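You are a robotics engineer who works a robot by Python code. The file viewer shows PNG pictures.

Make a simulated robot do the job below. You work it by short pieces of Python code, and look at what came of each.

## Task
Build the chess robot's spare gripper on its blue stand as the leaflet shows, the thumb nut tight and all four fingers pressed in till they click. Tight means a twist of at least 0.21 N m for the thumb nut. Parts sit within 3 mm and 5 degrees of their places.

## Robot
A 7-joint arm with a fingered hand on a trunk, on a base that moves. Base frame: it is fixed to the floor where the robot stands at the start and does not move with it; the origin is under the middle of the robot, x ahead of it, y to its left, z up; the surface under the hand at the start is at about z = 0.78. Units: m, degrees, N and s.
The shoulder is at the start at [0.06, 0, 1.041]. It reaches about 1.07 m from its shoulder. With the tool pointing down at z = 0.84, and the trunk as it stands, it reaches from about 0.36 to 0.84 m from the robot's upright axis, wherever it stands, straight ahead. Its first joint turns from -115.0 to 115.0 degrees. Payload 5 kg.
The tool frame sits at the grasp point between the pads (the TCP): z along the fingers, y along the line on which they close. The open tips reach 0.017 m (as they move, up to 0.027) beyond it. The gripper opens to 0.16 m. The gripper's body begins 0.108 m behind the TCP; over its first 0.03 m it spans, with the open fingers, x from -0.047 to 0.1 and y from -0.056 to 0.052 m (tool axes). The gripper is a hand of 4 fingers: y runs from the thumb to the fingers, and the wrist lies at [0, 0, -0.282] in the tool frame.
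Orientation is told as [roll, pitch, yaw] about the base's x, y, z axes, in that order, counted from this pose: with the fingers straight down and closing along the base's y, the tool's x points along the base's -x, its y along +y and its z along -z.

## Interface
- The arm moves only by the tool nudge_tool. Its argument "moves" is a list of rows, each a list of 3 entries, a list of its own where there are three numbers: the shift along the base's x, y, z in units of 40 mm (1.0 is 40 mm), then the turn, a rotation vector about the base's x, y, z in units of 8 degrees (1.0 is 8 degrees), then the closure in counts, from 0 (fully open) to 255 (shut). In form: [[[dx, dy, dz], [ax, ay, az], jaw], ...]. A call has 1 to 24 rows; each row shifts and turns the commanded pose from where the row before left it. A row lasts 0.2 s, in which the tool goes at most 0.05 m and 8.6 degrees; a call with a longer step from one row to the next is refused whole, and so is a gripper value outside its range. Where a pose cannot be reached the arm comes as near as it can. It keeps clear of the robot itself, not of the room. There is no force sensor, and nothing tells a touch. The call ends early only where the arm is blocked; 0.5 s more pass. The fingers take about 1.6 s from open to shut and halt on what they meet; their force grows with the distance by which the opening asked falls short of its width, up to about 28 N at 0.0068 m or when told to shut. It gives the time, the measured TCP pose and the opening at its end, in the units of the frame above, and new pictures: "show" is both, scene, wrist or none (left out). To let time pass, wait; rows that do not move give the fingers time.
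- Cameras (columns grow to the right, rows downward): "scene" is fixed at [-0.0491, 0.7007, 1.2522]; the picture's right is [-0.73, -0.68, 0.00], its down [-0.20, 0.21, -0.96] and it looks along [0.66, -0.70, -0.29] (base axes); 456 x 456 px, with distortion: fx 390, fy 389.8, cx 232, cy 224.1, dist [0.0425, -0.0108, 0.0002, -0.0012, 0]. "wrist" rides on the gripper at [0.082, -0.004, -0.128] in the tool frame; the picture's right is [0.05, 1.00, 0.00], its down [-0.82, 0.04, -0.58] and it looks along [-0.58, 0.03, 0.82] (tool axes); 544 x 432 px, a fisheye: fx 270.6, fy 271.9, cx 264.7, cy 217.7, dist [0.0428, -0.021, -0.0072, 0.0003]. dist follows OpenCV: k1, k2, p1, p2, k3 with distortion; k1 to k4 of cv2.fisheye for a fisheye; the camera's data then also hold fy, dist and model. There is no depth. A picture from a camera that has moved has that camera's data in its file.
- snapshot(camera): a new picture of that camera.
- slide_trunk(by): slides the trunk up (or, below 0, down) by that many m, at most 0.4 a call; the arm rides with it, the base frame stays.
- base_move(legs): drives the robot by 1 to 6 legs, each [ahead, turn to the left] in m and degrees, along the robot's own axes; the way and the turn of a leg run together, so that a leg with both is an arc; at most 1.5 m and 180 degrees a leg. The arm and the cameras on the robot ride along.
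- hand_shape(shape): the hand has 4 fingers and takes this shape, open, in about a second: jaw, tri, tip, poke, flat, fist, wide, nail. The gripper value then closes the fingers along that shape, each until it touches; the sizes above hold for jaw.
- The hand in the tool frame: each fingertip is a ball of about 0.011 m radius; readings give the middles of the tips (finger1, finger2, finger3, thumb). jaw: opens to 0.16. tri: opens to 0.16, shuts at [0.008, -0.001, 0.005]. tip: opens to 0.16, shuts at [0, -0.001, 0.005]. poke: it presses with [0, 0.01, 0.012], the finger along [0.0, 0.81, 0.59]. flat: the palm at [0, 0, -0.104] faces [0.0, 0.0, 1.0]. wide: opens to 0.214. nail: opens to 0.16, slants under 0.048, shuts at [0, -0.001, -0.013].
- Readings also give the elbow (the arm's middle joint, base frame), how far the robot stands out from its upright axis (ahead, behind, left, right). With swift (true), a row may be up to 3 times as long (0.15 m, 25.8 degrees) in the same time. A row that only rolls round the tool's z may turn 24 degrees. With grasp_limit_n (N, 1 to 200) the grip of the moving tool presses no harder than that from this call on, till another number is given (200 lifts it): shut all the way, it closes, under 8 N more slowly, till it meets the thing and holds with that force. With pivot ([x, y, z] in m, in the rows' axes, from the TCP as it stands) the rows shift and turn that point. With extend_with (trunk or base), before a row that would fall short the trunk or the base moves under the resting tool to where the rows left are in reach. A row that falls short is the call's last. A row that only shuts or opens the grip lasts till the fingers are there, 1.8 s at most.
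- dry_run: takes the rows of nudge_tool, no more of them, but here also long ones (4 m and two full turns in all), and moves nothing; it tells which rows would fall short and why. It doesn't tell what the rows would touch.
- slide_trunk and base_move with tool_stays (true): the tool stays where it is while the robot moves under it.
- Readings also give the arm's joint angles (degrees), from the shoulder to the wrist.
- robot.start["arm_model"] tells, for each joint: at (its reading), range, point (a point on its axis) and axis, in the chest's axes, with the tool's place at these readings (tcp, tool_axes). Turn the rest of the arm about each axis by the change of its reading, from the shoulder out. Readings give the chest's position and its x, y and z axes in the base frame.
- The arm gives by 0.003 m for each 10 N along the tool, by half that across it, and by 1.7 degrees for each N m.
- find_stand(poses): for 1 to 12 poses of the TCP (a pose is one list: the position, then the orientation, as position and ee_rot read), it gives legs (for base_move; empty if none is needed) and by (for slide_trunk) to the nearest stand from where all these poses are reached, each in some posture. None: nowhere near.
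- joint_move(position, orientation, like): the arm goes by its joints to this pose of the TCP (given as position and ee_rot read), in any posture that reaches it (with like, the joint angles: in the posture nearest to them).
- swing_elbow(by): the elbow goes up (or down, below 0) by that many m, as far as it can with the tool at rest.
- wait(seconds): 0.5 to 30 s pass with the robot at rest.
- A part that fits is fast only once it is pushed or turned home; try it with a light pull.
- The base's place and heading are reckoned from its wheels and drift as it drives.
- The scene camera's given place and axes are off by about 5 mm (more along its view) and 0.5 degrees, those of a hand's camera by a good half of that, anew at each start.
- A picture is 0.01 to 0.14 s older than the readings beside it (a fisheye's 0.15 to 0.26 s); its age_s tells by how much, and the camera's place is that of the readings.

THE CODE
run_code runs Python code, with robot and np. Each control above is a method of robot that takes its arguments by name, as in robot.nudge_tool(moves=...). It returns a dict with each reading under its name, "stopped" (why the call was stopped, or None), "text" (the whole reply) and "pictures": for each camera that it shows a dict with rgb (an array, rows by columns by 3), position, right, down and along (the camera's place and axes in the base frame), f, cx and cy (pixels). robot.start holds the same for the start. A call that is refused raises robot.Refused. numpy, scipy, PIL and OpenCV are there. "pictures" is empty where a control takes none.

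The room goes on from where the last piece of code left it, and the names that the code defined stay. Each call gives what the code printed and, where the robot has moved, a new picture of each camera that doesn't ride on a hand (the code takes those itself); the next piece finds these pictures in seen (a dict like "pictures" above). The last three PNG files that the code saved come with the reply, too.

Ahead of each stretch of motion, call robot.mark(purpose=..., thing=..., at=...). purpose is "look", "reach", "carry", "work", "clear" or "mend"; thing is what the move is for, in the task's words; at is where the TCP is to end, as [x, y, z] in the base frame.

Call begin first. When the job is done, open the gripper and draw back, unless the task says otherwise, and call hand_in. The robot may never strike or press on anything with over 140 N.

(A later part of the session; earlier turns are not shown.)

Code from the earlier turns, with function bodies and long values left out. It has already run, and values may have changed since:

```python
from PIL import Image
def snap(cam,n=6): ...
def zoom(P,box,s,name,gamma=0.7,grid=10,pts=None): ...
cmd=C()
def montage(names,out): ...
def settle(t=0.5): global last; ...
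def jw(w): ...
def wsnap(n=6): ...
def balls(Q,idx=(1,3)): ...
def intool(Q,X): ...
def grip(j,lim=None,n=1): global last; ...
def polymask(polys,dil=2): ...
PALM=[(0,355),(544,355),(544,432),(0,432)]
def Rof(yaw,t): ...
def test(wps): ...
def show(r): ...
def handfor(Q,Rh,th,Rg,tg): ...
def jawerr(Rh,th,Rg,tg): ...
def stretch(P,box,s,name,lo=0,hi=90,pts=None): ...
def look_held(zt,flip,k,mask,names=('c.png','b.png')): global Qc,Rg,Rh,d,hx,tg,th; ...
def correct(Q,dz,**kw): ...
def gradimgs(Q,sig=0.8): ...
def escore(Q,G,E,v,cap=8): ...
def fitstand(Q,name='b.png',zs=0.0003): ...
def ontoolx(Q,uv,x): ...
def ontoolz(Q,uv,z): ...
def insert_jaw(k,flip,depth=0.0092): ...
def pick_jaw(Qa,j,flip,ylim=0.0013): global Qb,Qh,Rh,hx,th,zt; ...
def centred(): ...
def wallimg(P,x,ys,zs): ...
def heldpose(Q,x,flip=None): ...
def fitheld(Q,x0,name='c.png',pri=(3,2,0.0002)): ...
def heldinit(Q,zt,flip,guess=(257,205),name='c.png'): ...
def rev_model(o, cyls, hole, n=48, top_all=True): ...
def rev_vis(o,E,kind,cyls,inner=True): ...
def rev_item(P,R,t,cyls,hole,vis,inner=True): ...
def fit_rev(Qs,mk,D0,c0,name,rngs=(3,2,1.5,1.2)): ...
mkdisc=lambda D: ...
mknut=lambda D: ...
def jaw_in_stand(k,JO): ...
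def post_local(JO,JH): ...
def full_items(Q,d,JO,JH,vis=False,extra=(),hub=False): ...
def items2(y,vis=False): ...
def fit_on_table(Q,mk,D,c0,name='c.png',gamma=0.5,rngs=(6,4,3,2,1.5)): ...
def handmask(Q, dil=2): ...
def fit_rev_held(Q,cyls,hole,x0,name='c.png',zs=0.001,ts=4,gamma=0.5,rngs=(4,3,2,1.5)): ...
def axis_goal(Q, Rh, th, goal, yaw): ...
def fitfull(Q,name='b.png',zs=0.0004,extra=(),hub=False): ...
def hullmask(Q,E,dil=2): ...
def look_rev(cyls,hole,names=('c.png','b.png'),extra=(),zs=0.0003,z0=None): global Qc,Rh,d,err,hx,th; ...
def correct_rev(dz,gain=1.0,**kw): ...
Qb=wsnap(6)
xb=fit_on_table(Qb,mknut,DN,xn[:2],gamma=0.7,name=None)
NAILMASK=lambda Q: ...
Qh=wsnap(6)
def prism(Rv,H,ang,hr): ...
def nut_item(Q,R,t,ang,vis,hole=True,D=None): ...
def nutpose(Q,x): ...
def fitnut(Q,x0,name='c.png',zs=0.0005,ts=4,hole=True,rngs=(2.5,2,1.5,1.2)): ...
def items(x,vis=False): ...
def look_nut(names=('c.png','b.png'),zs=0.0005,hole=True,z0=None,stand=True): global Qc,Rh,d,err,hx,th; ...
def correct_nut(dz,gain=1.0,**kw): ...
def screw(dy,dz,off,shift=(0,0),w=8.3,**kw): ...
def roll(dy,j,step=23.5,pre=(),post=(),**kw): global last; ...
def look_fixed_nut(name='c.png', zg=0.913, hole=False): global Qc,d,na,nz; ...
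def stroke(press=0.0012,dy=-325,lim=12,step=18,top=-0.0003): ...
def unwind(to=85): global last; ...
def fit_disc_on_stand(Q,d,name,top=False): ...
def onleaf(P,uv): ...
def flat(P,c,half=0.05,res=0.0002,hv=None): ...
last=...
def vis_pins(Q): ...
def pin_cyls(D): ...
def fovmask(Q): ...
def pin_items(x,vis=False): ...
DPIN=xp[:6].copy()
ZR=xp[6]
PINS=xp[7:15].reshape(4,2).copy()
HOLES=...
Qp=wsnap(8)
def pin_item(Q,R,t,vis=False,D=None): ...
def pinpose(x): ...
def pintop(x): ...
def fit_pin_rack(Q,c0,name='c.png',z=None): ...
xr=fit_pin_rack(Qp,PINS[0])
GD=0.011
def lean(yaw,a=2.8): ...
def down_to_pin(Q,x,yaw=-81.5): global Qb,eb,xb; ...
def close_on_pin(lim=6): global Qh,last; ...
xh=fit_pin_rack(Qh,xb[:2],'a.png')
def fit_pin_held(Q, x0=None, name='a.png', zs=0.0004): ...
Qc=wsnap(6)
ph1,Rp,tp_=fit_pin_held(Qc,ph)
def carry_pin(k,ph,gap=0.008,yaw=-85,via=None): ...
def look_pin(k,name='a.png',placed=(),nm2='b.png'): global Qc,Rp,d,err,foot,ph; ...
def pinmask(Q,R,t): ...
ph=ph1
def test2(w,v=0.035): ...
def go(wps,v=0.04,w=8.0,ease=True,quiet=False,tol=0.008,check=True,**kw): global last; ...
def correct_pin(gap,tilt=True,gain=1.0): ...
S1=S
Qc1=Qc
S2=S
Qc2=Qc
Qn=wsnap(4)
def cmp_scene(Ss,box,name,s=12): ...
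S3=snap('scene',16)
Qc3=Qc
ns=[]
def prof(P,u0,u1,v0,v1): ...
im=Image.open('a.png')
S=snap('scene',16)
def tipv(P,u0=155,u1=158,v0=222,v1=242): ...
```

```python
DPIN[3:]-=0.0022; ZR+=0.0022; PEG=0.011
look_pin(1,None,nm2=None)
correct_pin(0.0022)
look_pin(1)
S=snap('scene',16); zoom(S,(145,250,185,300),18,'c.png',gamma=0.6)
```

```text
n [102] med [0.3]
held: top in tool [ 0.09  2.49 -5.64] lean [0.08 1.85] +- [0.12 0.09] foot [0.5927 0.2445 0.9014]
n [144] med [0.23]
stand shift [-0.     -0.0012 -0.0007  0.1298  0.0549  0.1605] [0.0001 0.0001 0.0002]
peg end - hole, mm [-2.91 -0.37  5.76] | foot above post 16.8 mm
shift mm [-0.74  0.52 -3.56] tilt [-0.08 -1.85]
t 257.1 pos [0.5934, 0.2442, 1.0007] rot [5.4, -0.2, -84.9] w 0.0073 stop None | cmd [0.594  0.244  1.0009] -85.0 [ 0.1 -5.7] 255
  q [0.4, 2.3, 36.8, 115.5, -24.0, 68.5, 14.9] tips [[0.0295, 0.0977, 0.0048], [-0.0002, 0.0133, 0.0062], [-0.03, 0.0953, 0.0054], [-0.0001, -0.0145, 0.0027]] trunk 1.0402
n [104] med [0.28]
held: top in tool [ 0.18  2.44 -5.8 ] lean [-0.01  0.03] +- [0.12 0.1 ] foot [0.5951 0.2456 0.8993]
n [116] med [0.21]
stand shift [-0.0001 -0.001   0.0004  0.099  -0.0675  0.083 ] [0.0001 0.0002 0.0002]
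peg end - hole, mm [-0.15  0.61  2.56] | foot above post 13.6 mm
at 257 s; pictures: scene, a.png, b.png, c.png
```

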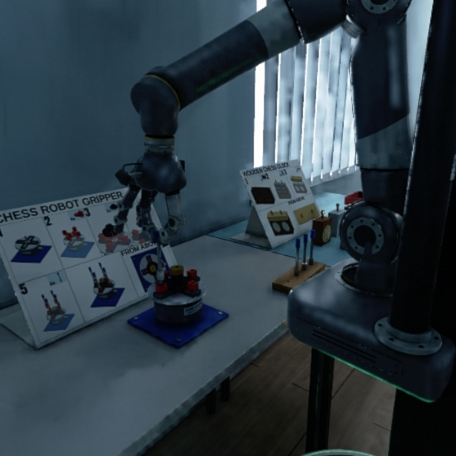

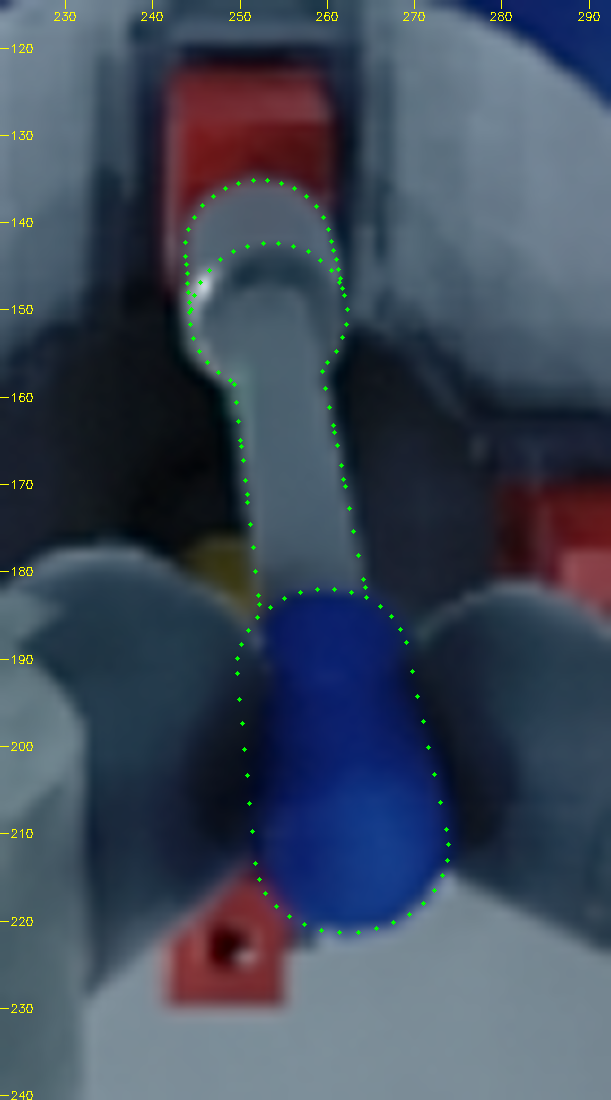

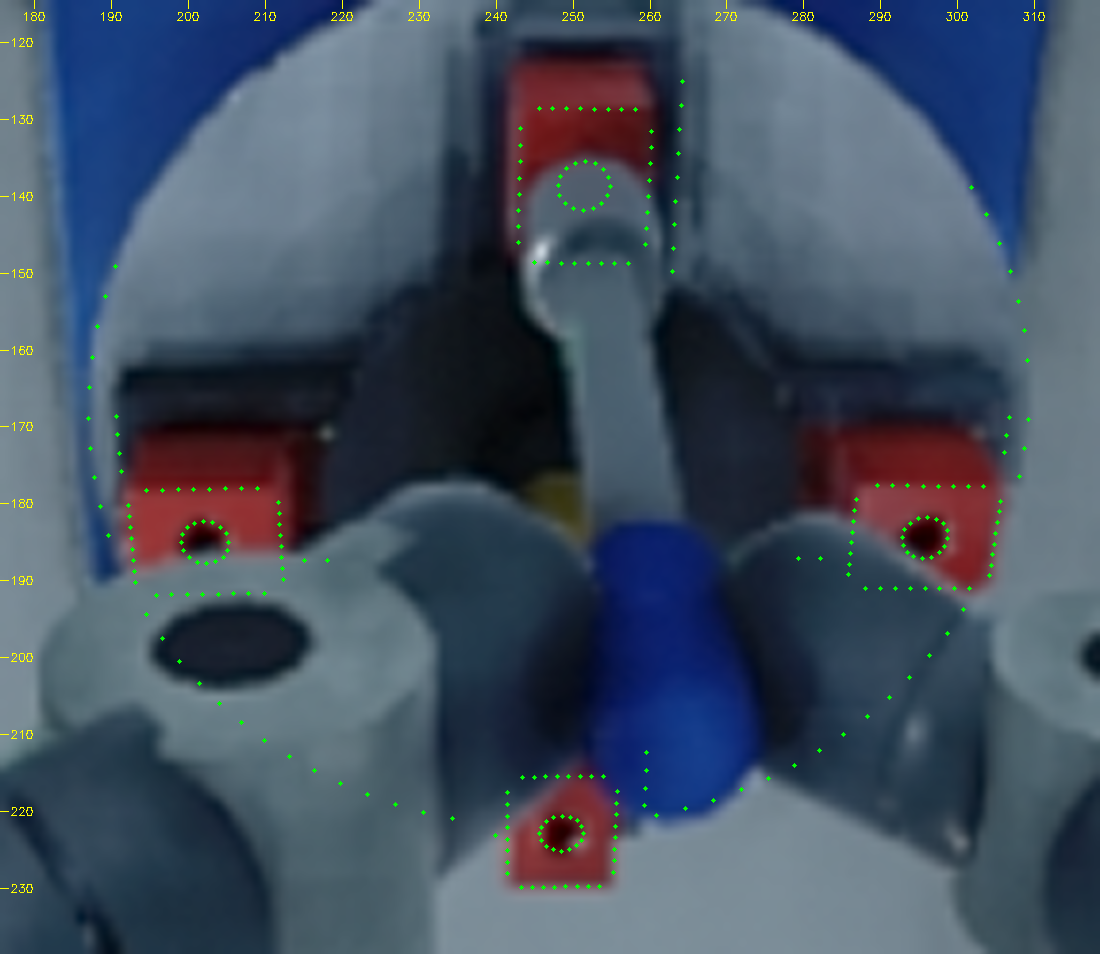

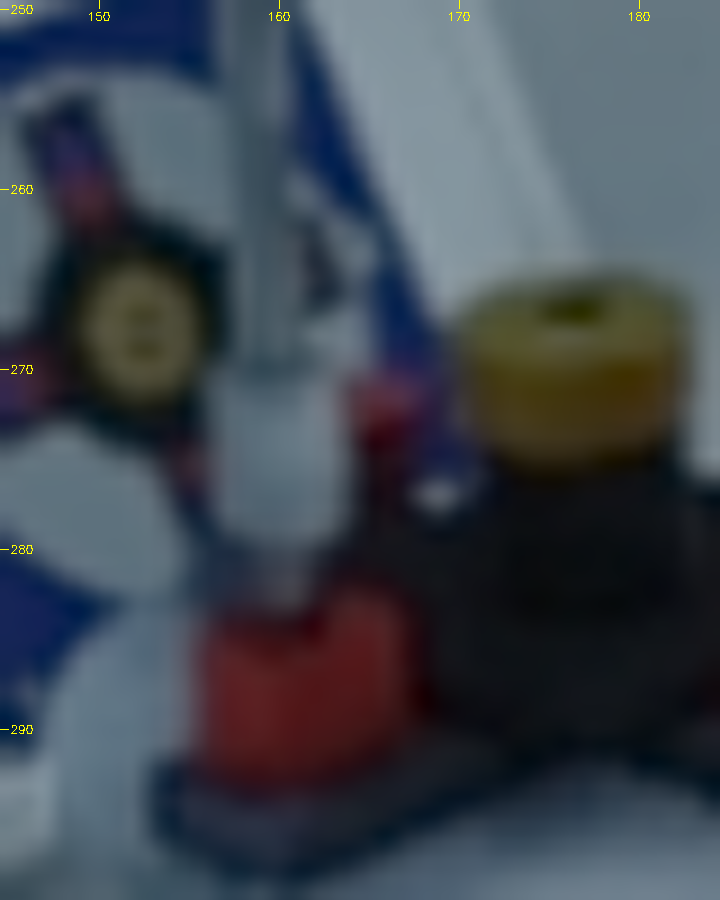

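```python
LOG=[]
def logstep(tag=''):
    Q=wsnap(4); S=snap('scene',6); LOG.append((cmd.p[2],Q,S))
    p=prof(S,155,158,226,242); b=p[:,2]-p[:,0]
    print(tag,'cmd %.4f tcp %.4f give %.1f'%(cmd.p[2],Q['tp'][2],(Q['tp'][2]-cmd.p[2])*1000),'xy',np.round(Q['tp'][:2],4),'w',last['width'],'thumb',np.round(Q['tips'][3]*1000,1),'f',np.round(Q['tips'][1]*1000,1),np.round(b).astype(int)); return Q['tp'][2]-cmd.p[2]
go([(cmd.p+[0,-0.0005,-0.002],None,None),(cmd.p+[0,-0.0005,-0.007],None,None)],v=0.003,quiet=True,check=False)
g=logstep()
if g<0.002:
    for i in range(7):
        go([(cmd.p+[0,0,-0.0028],None,None)],v=0.003,quiet=True,tol=0.03,check=False); g=logstep()
        if g>0.012: break
look_pin(1)
cmp_scene([L[2] for L in LOG],(150,228,170,298),'c.png',7)
```

```text
cmd 0.9939 tcp 0.9929 give -0.9 xy [0.5937 0.2446] w 0.0073 thumb [ -0.1 -14.5   2.7] f [-0.2 13.3  6.2] [27 27 28 27 25 19 13 14 19 24 26 27 28 29 31 31]
 cmd 0.9911 tcp 0.9909 give -0.2 xy [0.5951 0.2441] w 0.0073 thumb [ -0.1 -14.5   2.7] f [-0.2 13.3  6.2] [25 26 26 26 24 17  8  4 10 18 23 24 23 23 23 24]
 cmd 0.9883 tcp 0.9874 give -0.9 xy [0.595  0.2446] w 0.0073 thumb [ -0.1 -14.5   2.7] f [-0.2 13.3  6.2] [23 22 23 24 23 16  6 -1  2 14 27 33 32 30 30 30]
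 cmd 0.9855 tcp 0.9869 give 1.4 xy [0.5948 0.2436] w 0.0073 thumb [ -0.1 -14.5   2.7] f [-0.2 13.3  6.2] [23 22 23 24 22 17  7 -1 -1  7 20 32 39 42 42 41]
 cmd 0.9827 tcp 0.9854 give 2.7 xy [0.5943 0.2444] w 0.0074 thumb [  0.  -14.2   2.6] f [-0.2 13.3  6.2] [23 22 22 23 22 16  7 -1 -2  3 12 21 27 29 29 28]
 cmd 0.9799 tcp 0.9855 give 5.6 xy [0.5956 0.2445] w 0.0078 thumb [  0.  -14.2   2.6] f [-0.2 13.3  6.2] [23 22 22 23 22 15  5 -4 -5  1 12 21 26 26 24 22]
 cmd 0.9771 tcp 0.9851 give 8.1 xy [0.5951 0.2442] w 0.0081 thumb [  0.  -14.2   2.6] f [-0.2 13.3  6.2] [23 22 21 23 22 15  4 -5 -6  3 16 28 32 30 27 26]
 cmd 0.9743 tcp 0.9842 give 10.0 xy [0.5951 0.2441] w 0.009 thumb [  0.1 -14.5   2.3] f [-0.2 13.3  6.2] [23 22 22 24 22 15  3 -5 -6  2 16 27 31 28 27 26]
n [103] med [0.28]
held: top in tool [-0.4   3.61 -6.23] lean [0.22 0.77] +- [0.12 0.08] foot [0.5966 0.2444 0.883 ]
n [100] med [0.24]
stand shift [ 0.0005 -0.0011 -0.0001  0.1941  0.0514  0.0901] [0.0001 0.0002 0.0002]
peg end - hole, mm [  0.7   -0.48 -13.26] | foot above post -2.3 mm
at 262 s; pictures: scene, t6.png, t7.png, c.png
```

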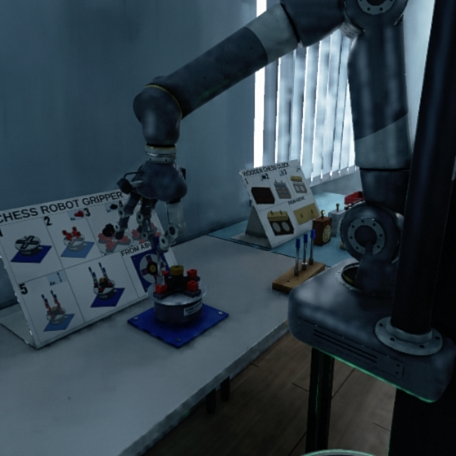

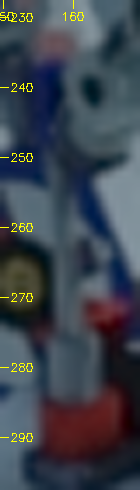

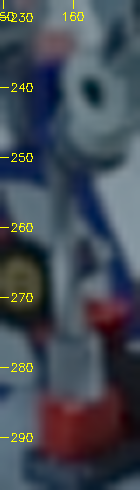

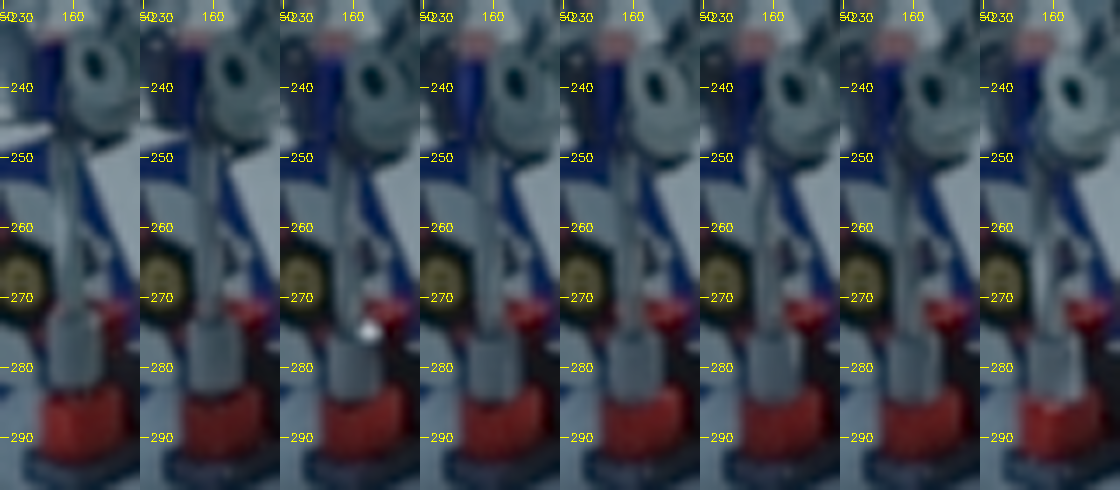

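```python
go([(cmd.p+[0,0,-0.0032],None,None)],v=0.003,quiet=True,tol=0.03,check=False); g=logstep('press')
zc=LOG[-1][1]['tp'][2]
go([((*cmd.p[:2],zc+0.0005),None,None)],v=0.005,quiet=True,tol=0.03,check=False); g=logstep('eased')
grip(255,2.5); g=logstep('soft')
go([(cmd.p+[0,0,0.005],None,None)],v=0.002,quiet=True,tol=0.03,check=False); g=logstep('pull')
cmp_scene([L[2] for L in LOG[-4:]],(148,228,174,298),'c.png',11)
ns=[]
for i,L in enumerate(LOG[-4:]): zoom(L[1],(232,115,282,235),6,f't{i}.png',gamma=0.6); ns.append(f't{i}.png')
montage(ns,'b.png'); Image.open('c.png').save('c.png')
```

```text
press cmd 0.9711 tcp 0.9827 give 11.7 xy [0.5947 0.2443] w 0.0103 thumb [ -0.5 -12.9   2.1] f [-0.8 14.   5.9] [23 22 23 24 22 16  4 -5 -4  6 24 41 49 49 47 44]
eased cmd 0.9832 tcp 0.9854 give 2.1 xy [0.5942 0.2438] w 0.0092 thumb [ -0.5 -12.9   2.1] f [-0.8 14.   5.9] [23 22 22 23 22 16  6 -2 -2  6 17 27 31 31 30 29]
t 264.4 pos [0.5933, 0.2425, 0.9856] rot [5.8, -0.3, -85.0] w 0.0087 stop None | cmd [0.594  0.2435 0.9832] -85.0 [ 0.1 -5.7] 255
  q [0.1, 3.1, 36.5, 117.2, -23.8, 65.3, 16.6] tips [[0.0297, 0.0939, 0.0053], [-0.0008, 0.014, 0.0059], [-0.0299, 0.0933, 0.0048], [-0.0003, -0.0151, 0.0028]] trunk 1.0415
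soft cmd 0.9832 tcp 0.9854 give 2.2 xy [0.5934 0.2433] w 0.0087 thumb [ -0.3 -15.1   2.8] f [-0.8 14.   5.9] [23 22 22 23 22 16  7  0  0  7 17 26 30 31 31 31]
pull cmd 0.9882 tcp 0.9881 give -0.1 xy [0.5939 0.2431] w 0.0063 thumb [  0.2 -15.9   3.8] f [-0.5 14.9  7.7] [24 24 24 25 23 17  7 -2 -3  4 15 23 28 29 29 28]
at 266 s; pictures: scene, t3.png, b.png, c.png
```

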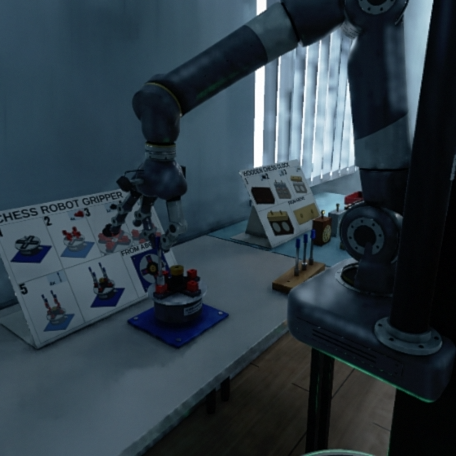

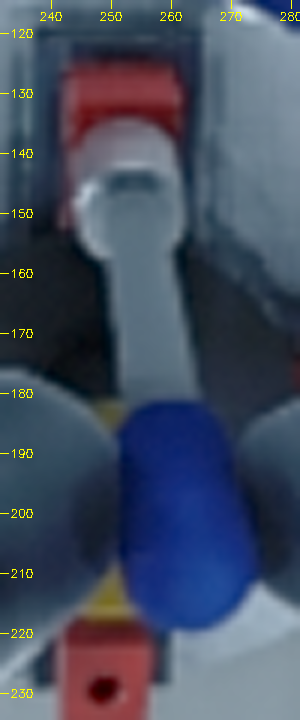

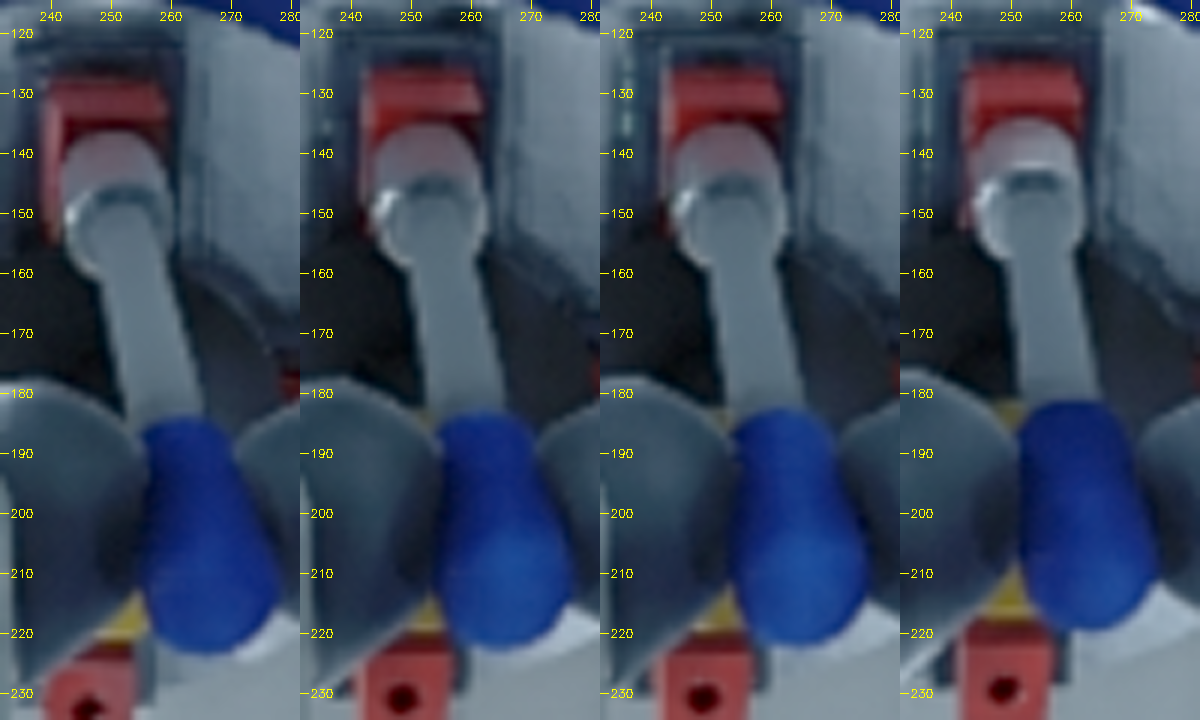

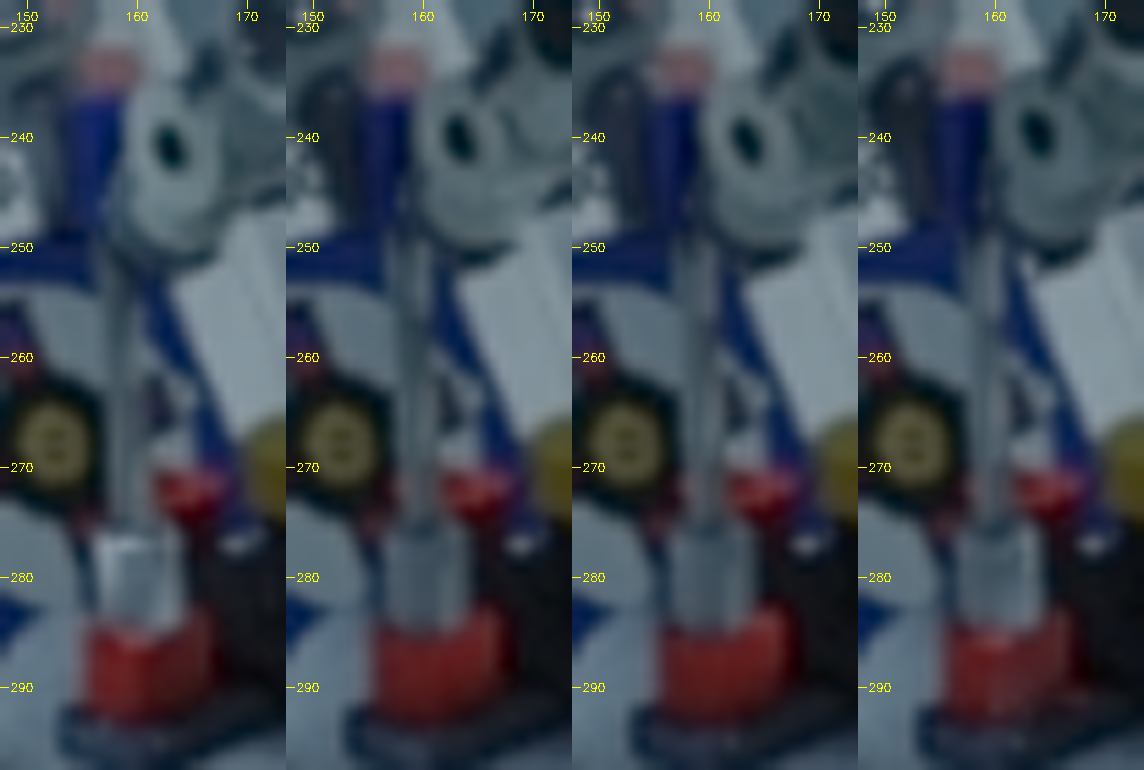

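```python
go([(cmd.p+[0,0,0.004],None,None)],v=0.002,quiet=True,tol=0.03,check=False); g=logstep('pull2')
cmp_scene([L[2] for L in LOG[-3:]],(148,228,174,298),'c.png',11)
ns=[]
for i,L in enumerate(LOG[-3:]): zoom(L[1],(232,115,282,235),6,f't{i}.png',gamma=0.6); ns.append(f't{i}.png')
montage(ns,'b.png'); Image.open('c.png').save('c.png')
```

```text
pull2 cmd 0.9922 tcp 0.9924 give 0.1 xy [0.5941 0.2437] w 0.0067 thumb [  0.4 -16.9   3.9] f [-0.5 14.9  7.7] [26 26 26 26 24 17  7  1  4 10 17 21 24 24 24 24]
at 266 s; pictures: scene, t2.png, b.png, c.png
```

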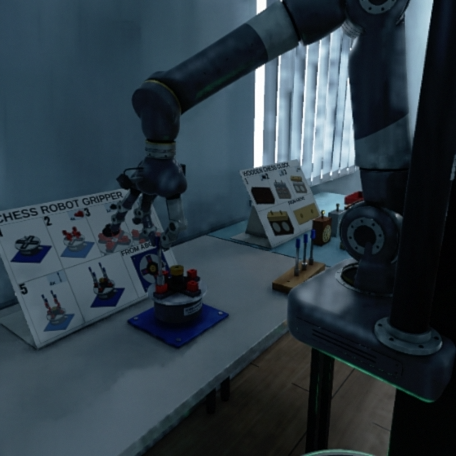

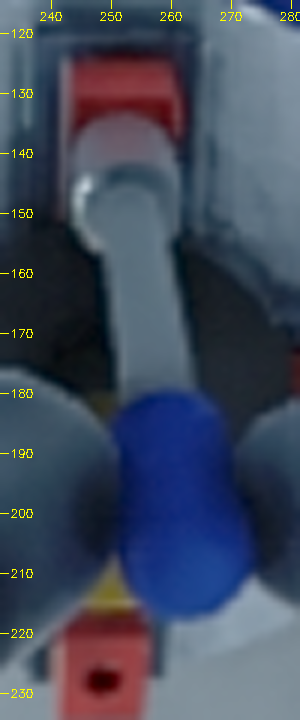

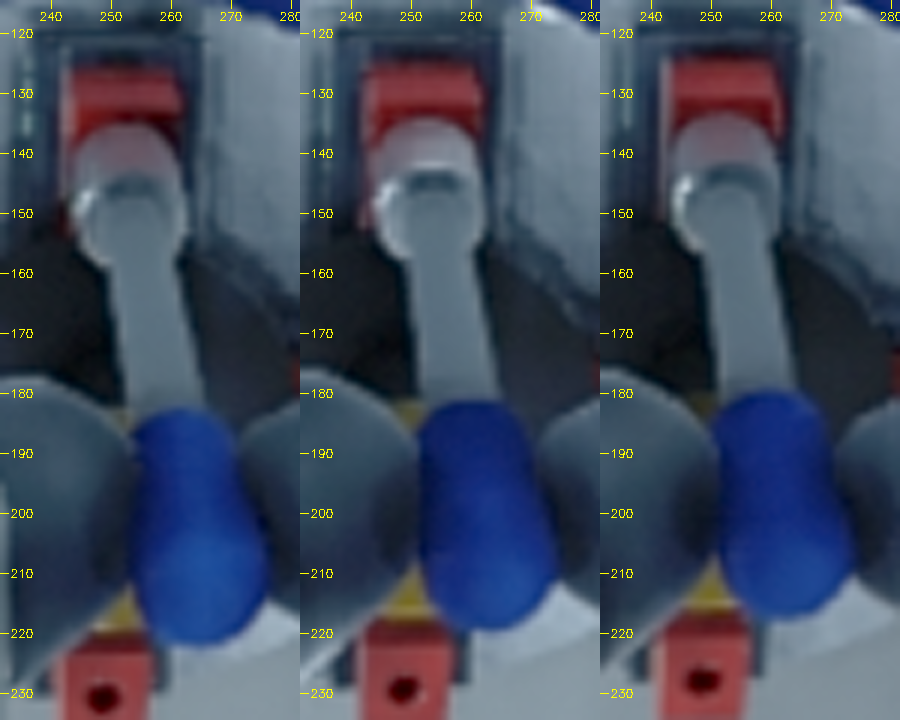

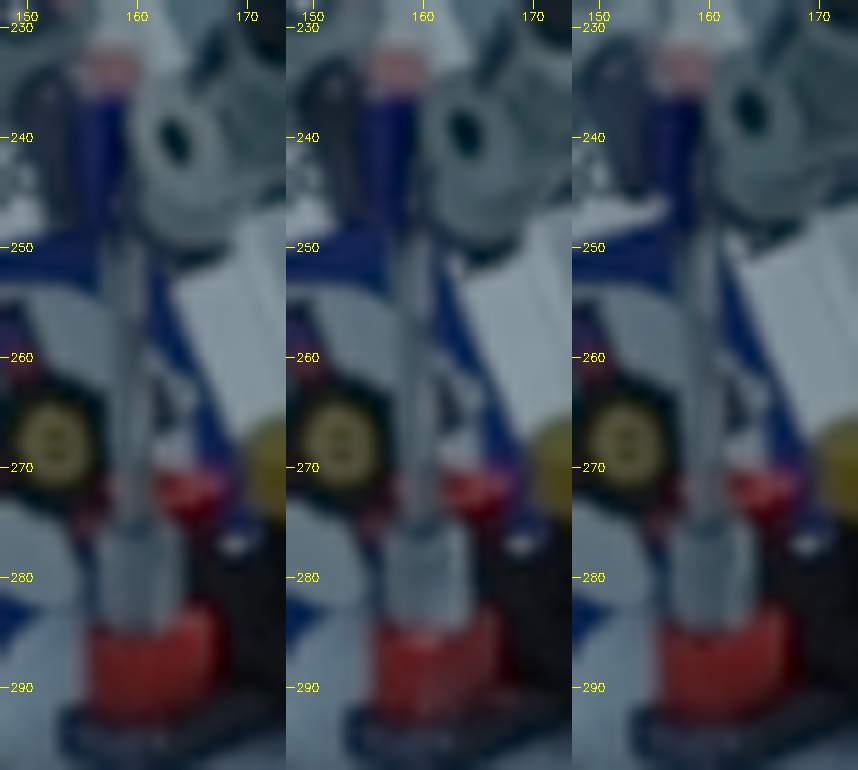

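```python
PC=np.array([0,0.0004,0.005]); TPICK=lean(-81.5,3.3)
def leave_and_hover(k,i,thing_left,thing_next):
    global Qp,xr,last
    p=cmd.p.copy()
    robot.mark(purpose='clear',thing=thing_left,at=[float(p[0]),float(p[1]),1.025])
    last=robot.nudge_tool(moves=[[[0,0,0],[0,0,0],jw(0.032)]],grasp_limit_n=12); cmd.j=jw(0.032)
    robot.mark(purpose='reach',thing=thing_next,at=[*map(float,PINS[i]),0.901])
    hov=np.r_[PINS[i],ZR+DPIN[5]-GD+0.03]-Rof(-81.5,TPICK)@PC
    go([((p[0],p[1],1.022),None,None),((p[0]+0.25*(0.58-p[0]),p[1]-0.03,1.034),None,None),((0.578,0.085,1.028),-84,None,lean(-84,4.5)),((0.552,-0.02,0.985),-83,None,lean(-83,4)),((hov[0]+0.002,hov[1]+0.03,0.942),-81.5,None,TPICK),(hov,None,None)],v=0.04,quiet=True)
    settle(); Qp=wsnap(8); Qp['mask']=polymask([PALM],2); xr=fit_pin_rack(Qp,PINS[i],'a.png'); zoom(Qp,(150,80,370,290),4.5,'b.png',pts=balls(Qp),gamma=0.7)
leave_and_hover(1,1,'first finger','second finger')
S=snap('scene',12); zoom(S,(140,222,215,305),11,'c.png',gamma=0.6); Sfirst=S
```

```text
t 271.5 pos [0.5156, -0.1647, 0.9296] rot [3.1, 0.1, -81.4] w 0.0321 stop None | cmd [ 0.5139 -0.1652  0.9303] -81.5 [ 0.5 -3.3] 204
  q [25.1, -7.1, -6.0, 136.4, -13.2, 56.5, -55.9] tips [[0.0299, 0.1246, -0.0141], [-0.0004, 0.0268, 0.0067], [-0.03, 0.1235, -0.0136], [0.0, -0.0292, 0.0038]] trunk 1.0414
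n [122] med [0.21]
pin [ 0.5154 -0.1656  0.7986  0.1094 -0.0085] [0.0001 0.0002 0.0005 0.141  0.0769] top [ 0.5154 -0.1658  0.9064] top in tool [-0.0015 -0.0004  0.0233]
at 271 s; pictures: scene, a.png, b.png, c.png
```

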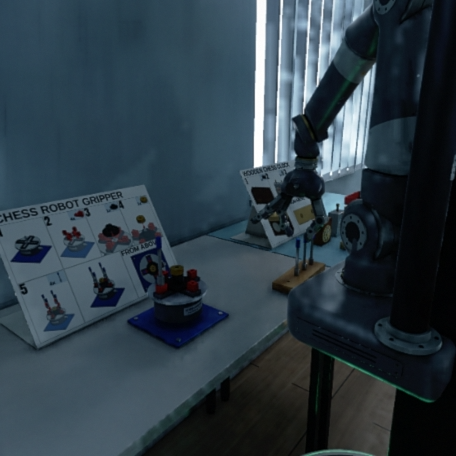

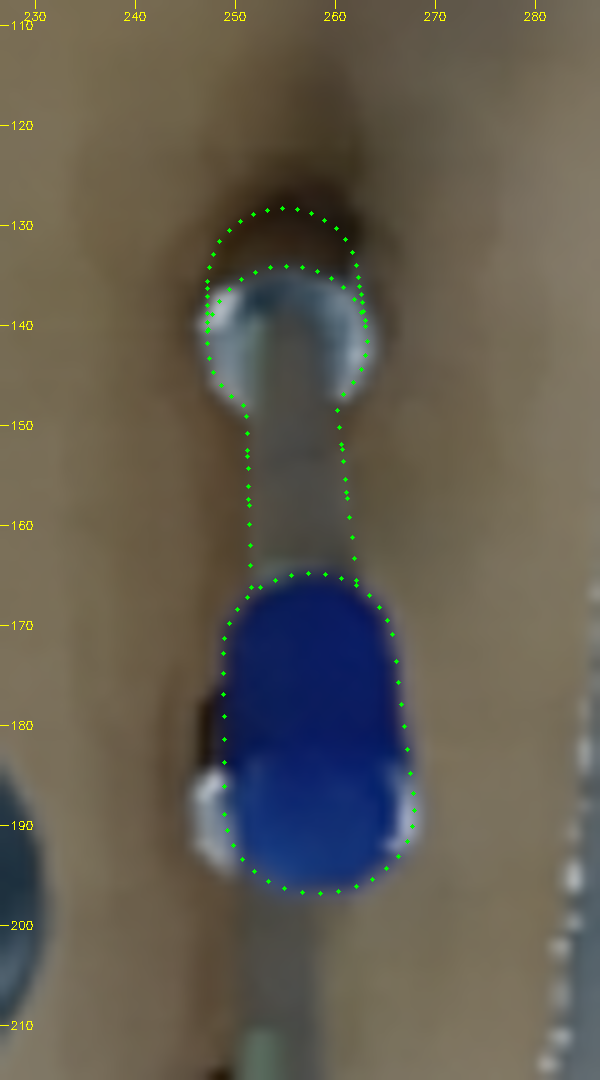

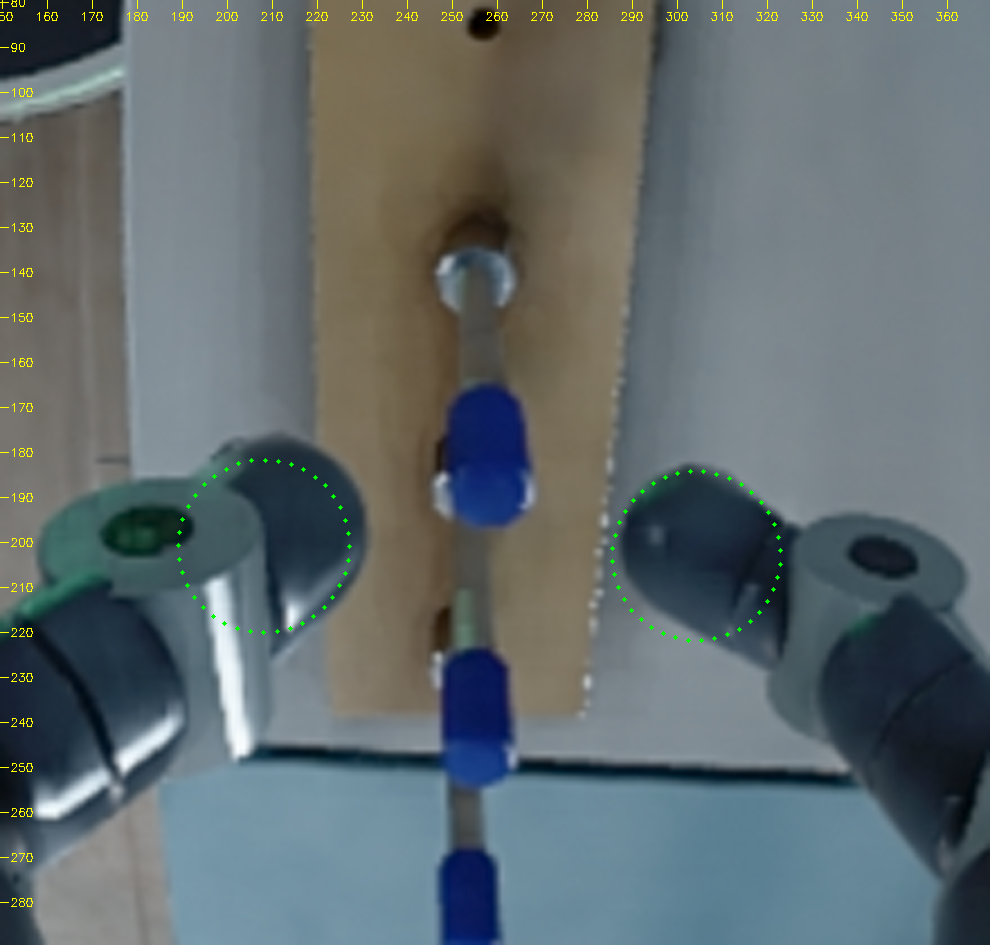

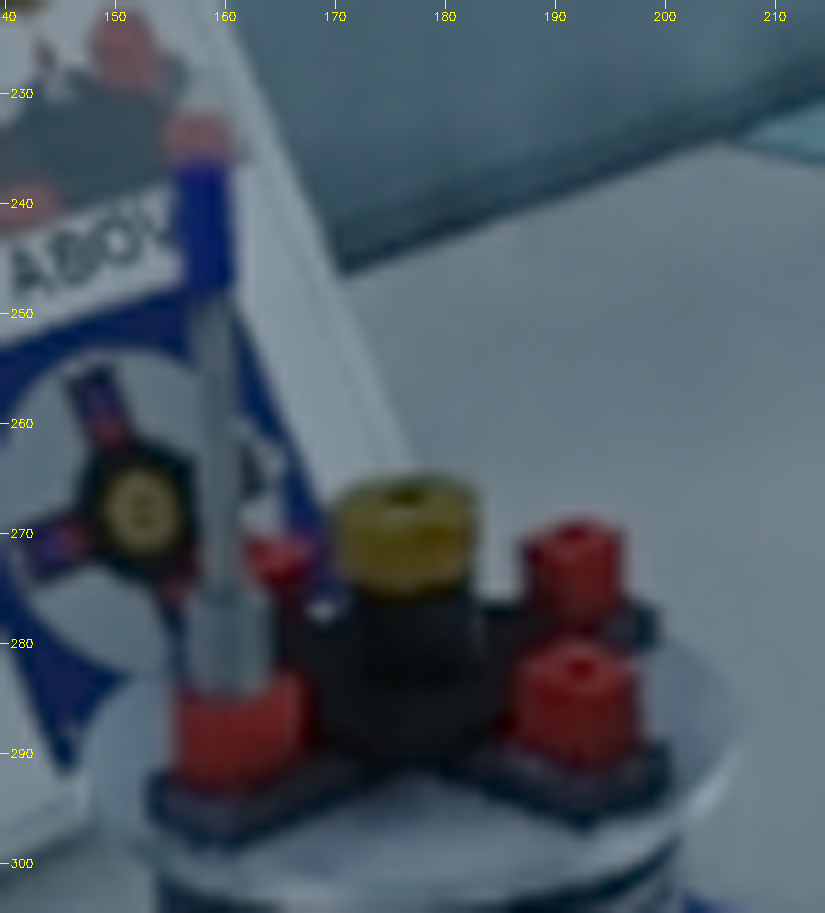

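```python
def pick_pin(k,thing):
    global Qb,xb,xh,ph,Rp,foot,Qc
    tgt=pintop(xr)-[0,0,GD]-Qp['tR']@PC; tgt=tgt+0.6*(cmd.p-Qp['tp'])
    go([(tgt+[0,0,0.018],None,None),(tgt,None,None)],v=0.012,quiet=True); settle()
    Qb=wsnap(6); Qb['mask']=handmask(Qb); xb=fit_pin_rack(Qb,xr[:2],None); e=intool(Qb,pintop(xb)-[0,0,GD])-PC; print('off centre mm',e*1000)
    if np.abs(e).max()>0.003: return False
    close_on_pin(); xh=fit_pin_rack(Qh,xb[:2],'a.png'); ph=np.r_[intool(Qh,pintop(xh)),0,0]
    if not(0.005<last['width']<0.011) or abs(ph[0])>0.002: return False
    robot.mark(purpose='carry',thing=thing,at=[*map(float,HOLES[k,:2]),0.987])
    go([(cmd.p+[0,0,0.024],None,None)],v=0.008,grasp_limit_n=12)
    Qc=wsnap(6); Qc['mask']=handmask(Qc); ph,Rp,foot=fit_pin_held(Qc,ph,'b.png'); return True
print(pick_pin(2,'second finger'))
S=snap('scene',8); zoom(S,(265,215,335,300),11,'c.png',gamma=0.7)
```

```text
t 273.1 pos [0.5156, -0.1672, 0.9003] rot [3.1, 0.1, -81.4] w 0.0321 stop None | cmd [ 0.5145 -0.1663  0.9007] -81.5 [ 0.5 -3.3] 204
  q [25.1, -3.7, -6.5, 138.3, -10.7, 50.2, -55.2] tips [[0.0299, 0.1246, -0.0141], [-0.0004, 0.0268, 0.0067], [-0.03, 0.1235, -0.0136], [0.0, -0.0292, 0.0038]] trunk 1.0414
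n [124] med [0.19]
pin [ 0.5155 -0.1661  0.7982  0.3961  0.5218] [0.0001 0.0002 0.0005 0.1336 0.07  ] top [ 0.5164 -0.1668  0.9061] top in tool [-0.0001  0.0014 -0.0051]
off centre mm [-0.1008  0.4134  0.8774]
t 274.8 pos [0.5157, -0.1672, 0.9001] rot [3.1, 0.1, -81.4] w 0.0095 stop None | cmd [ 0.5145 -0.1663  0.9007] -81.5 [ 0.5 -3.3] 255
  q [25.1, -3.6, -6.5, 138.3, -10.7, 50.2, -55.2] tips [[0.0306, 0.1144, -0.0064], [0.0001, 0.0148, 0.0064], [-0.0298, 0.1139, -0.0057], [-0.0005, -0.0168, 0.0038]] trunk 1.0414
n [106] med [0.27]
pin [ 0.5154 -0.1661  0.7984  0.3441  1.0106] [0.0001 0.0002 0.0005 0.1646 0.0832] top [ 0.5173 -0.1667  0.9062] top in tool [-0.0001  0.0022 -0.0054]
t 276.0 pos [0.5147, -0.1669, 0.9241] rot [3.1, 0.1, -81.4] w 0.0082 stop None | cmd [ 0.5145 -0.1663  0.9247] -81.5 [ 0.5 -3.3] 255
  q [25.0, -6.4, -6.4, 136.6, -12.8, 55.3, -56.0] tips [[0.03, 0.0947, 0.004], [0.0001, 0.0148, 0.0064], [-0.0298, 0.0942, 0.0057], [0.0, -0.0151, 0.0034]] trunk 1.0414
n [103] med [0.2]
held: top in tool [ 0.1   2.14 -5.39] lean [-0.49  0.7 ] +- [0.12 0.1 ] foot [ 0.5153 -0.1672  0.8223]
True
at 276 s; pictures: scene, a.png, b.png, c.png
```

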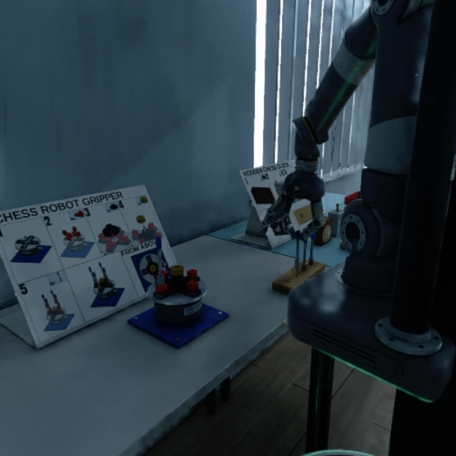

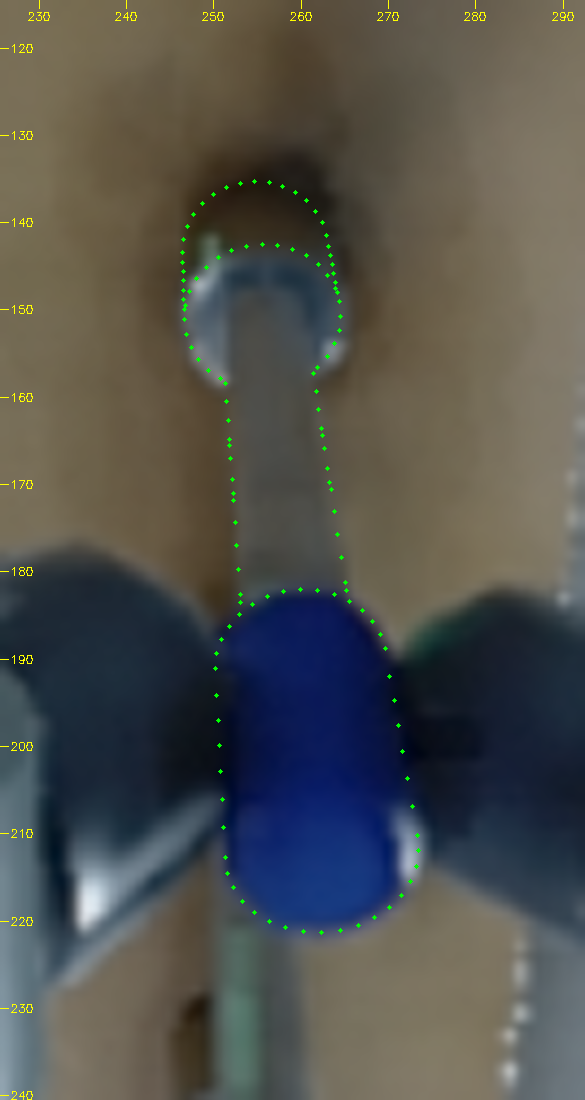

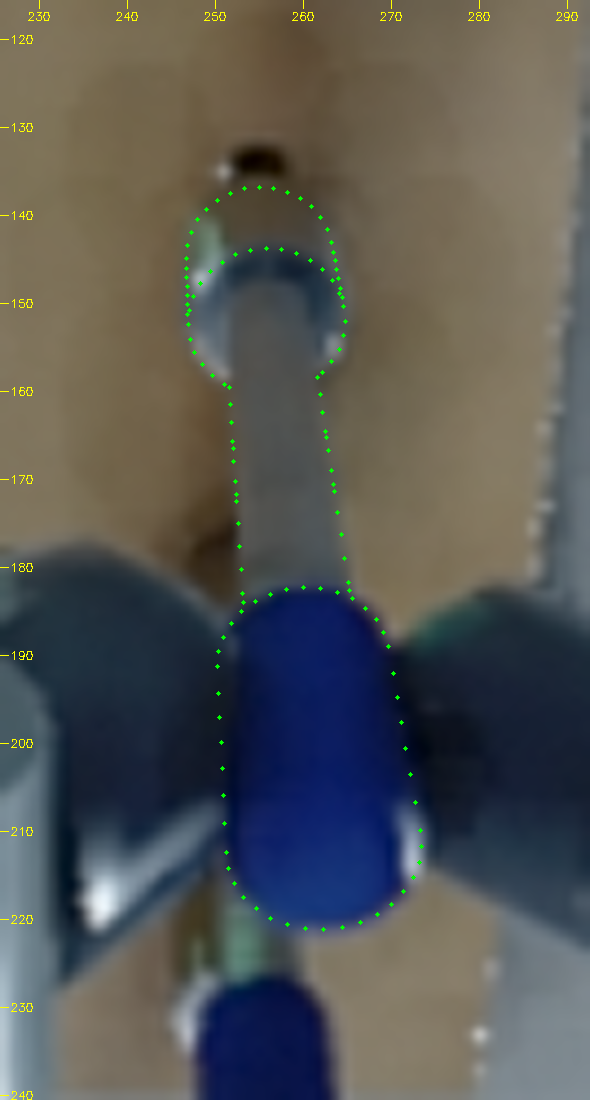

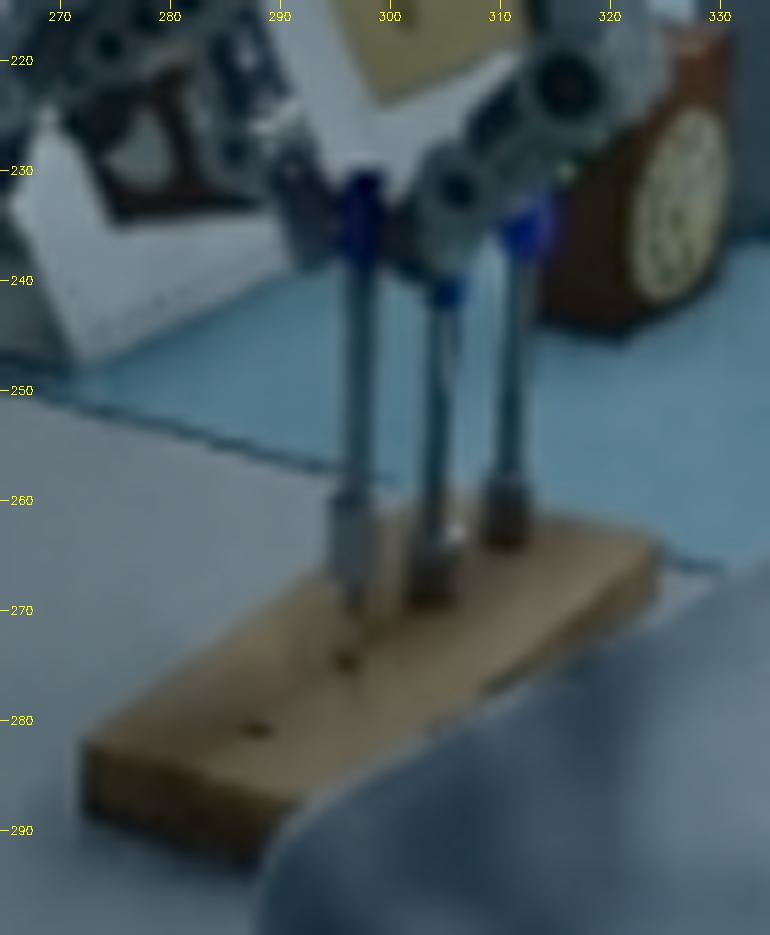

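```python
TPUT=lean(-85,5.7)
def carry_pin(k,via,gap=0.006,placed=()):
    global ph
    ph=np.r_[ph[0],0.0027,ph[2],0,0]
    tgt=HOLES[k]+[0,-0.001,gap+PEG+DPIN[5]]-Rof(-85,TPUT)@ph[:3]; p=cmd.p.copy()
    w=[((p[0]+0.006,p[1]+0.02,p[2]+0.025),None,None),((0.553,-0.02,1.005),-83,None,lean(-83,5))]+[((x,y,z),-85,None,TPUT) for x,y,z in via]+[((*tgt[:2],1.022),-85,None,TPUT)]
    go(w,v=0.035,quiet=True,grasp_limit_n=28); go([(tgt,None,None)],v=0.011,quiet=True); settle()
    return look_pin(k,placed=placed)
carry_pin(2,[(0.562,0.09,1.03),(0.552,0.175,1.031)],placed=(1,))
S=snap('scene',8); zoom(S,(140,215,215,305),10,'c.png',gamma=0.6)
```

```text
t 280.4 pos [0.5494, 0.1913, 1.0044] rot [5.6, -0.1, -84.8] w 0.0081 stop None | cmd [0.5495 0.192  1.0045] -85.0 [ 0.5 -5.7] 255
  q [8.1, -10.4, 36.9, 125.5, -14.0, 67.9, 2.5] tips [[0.0306, 0.0951, 0.0045], [0.0004, 0.0135, 0.0057], [-0.0298, 0.0942, 0.0057], [-0.0001, -0.0143, 0.0029]] trunk 1.0421
n [101] med [0.19]
held: top in tool [-0.37  2.74 -5.39] lean [ 0.45 -0.75] +- [0.12 0.09] foot [0.5531 0.193  0.9029]
n [141] med [0.17]
stand shift [ 0.0009 -0.0014  0.0004  0.2031 -0.0414  0.0861] [0.0001 0.0001 0.0002]
peg end - hole, mm [1.19 1.46 6.18] | foot above post 17.2 mm
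at 280 s; pictures: scene, a.png, b.png, c.png
```

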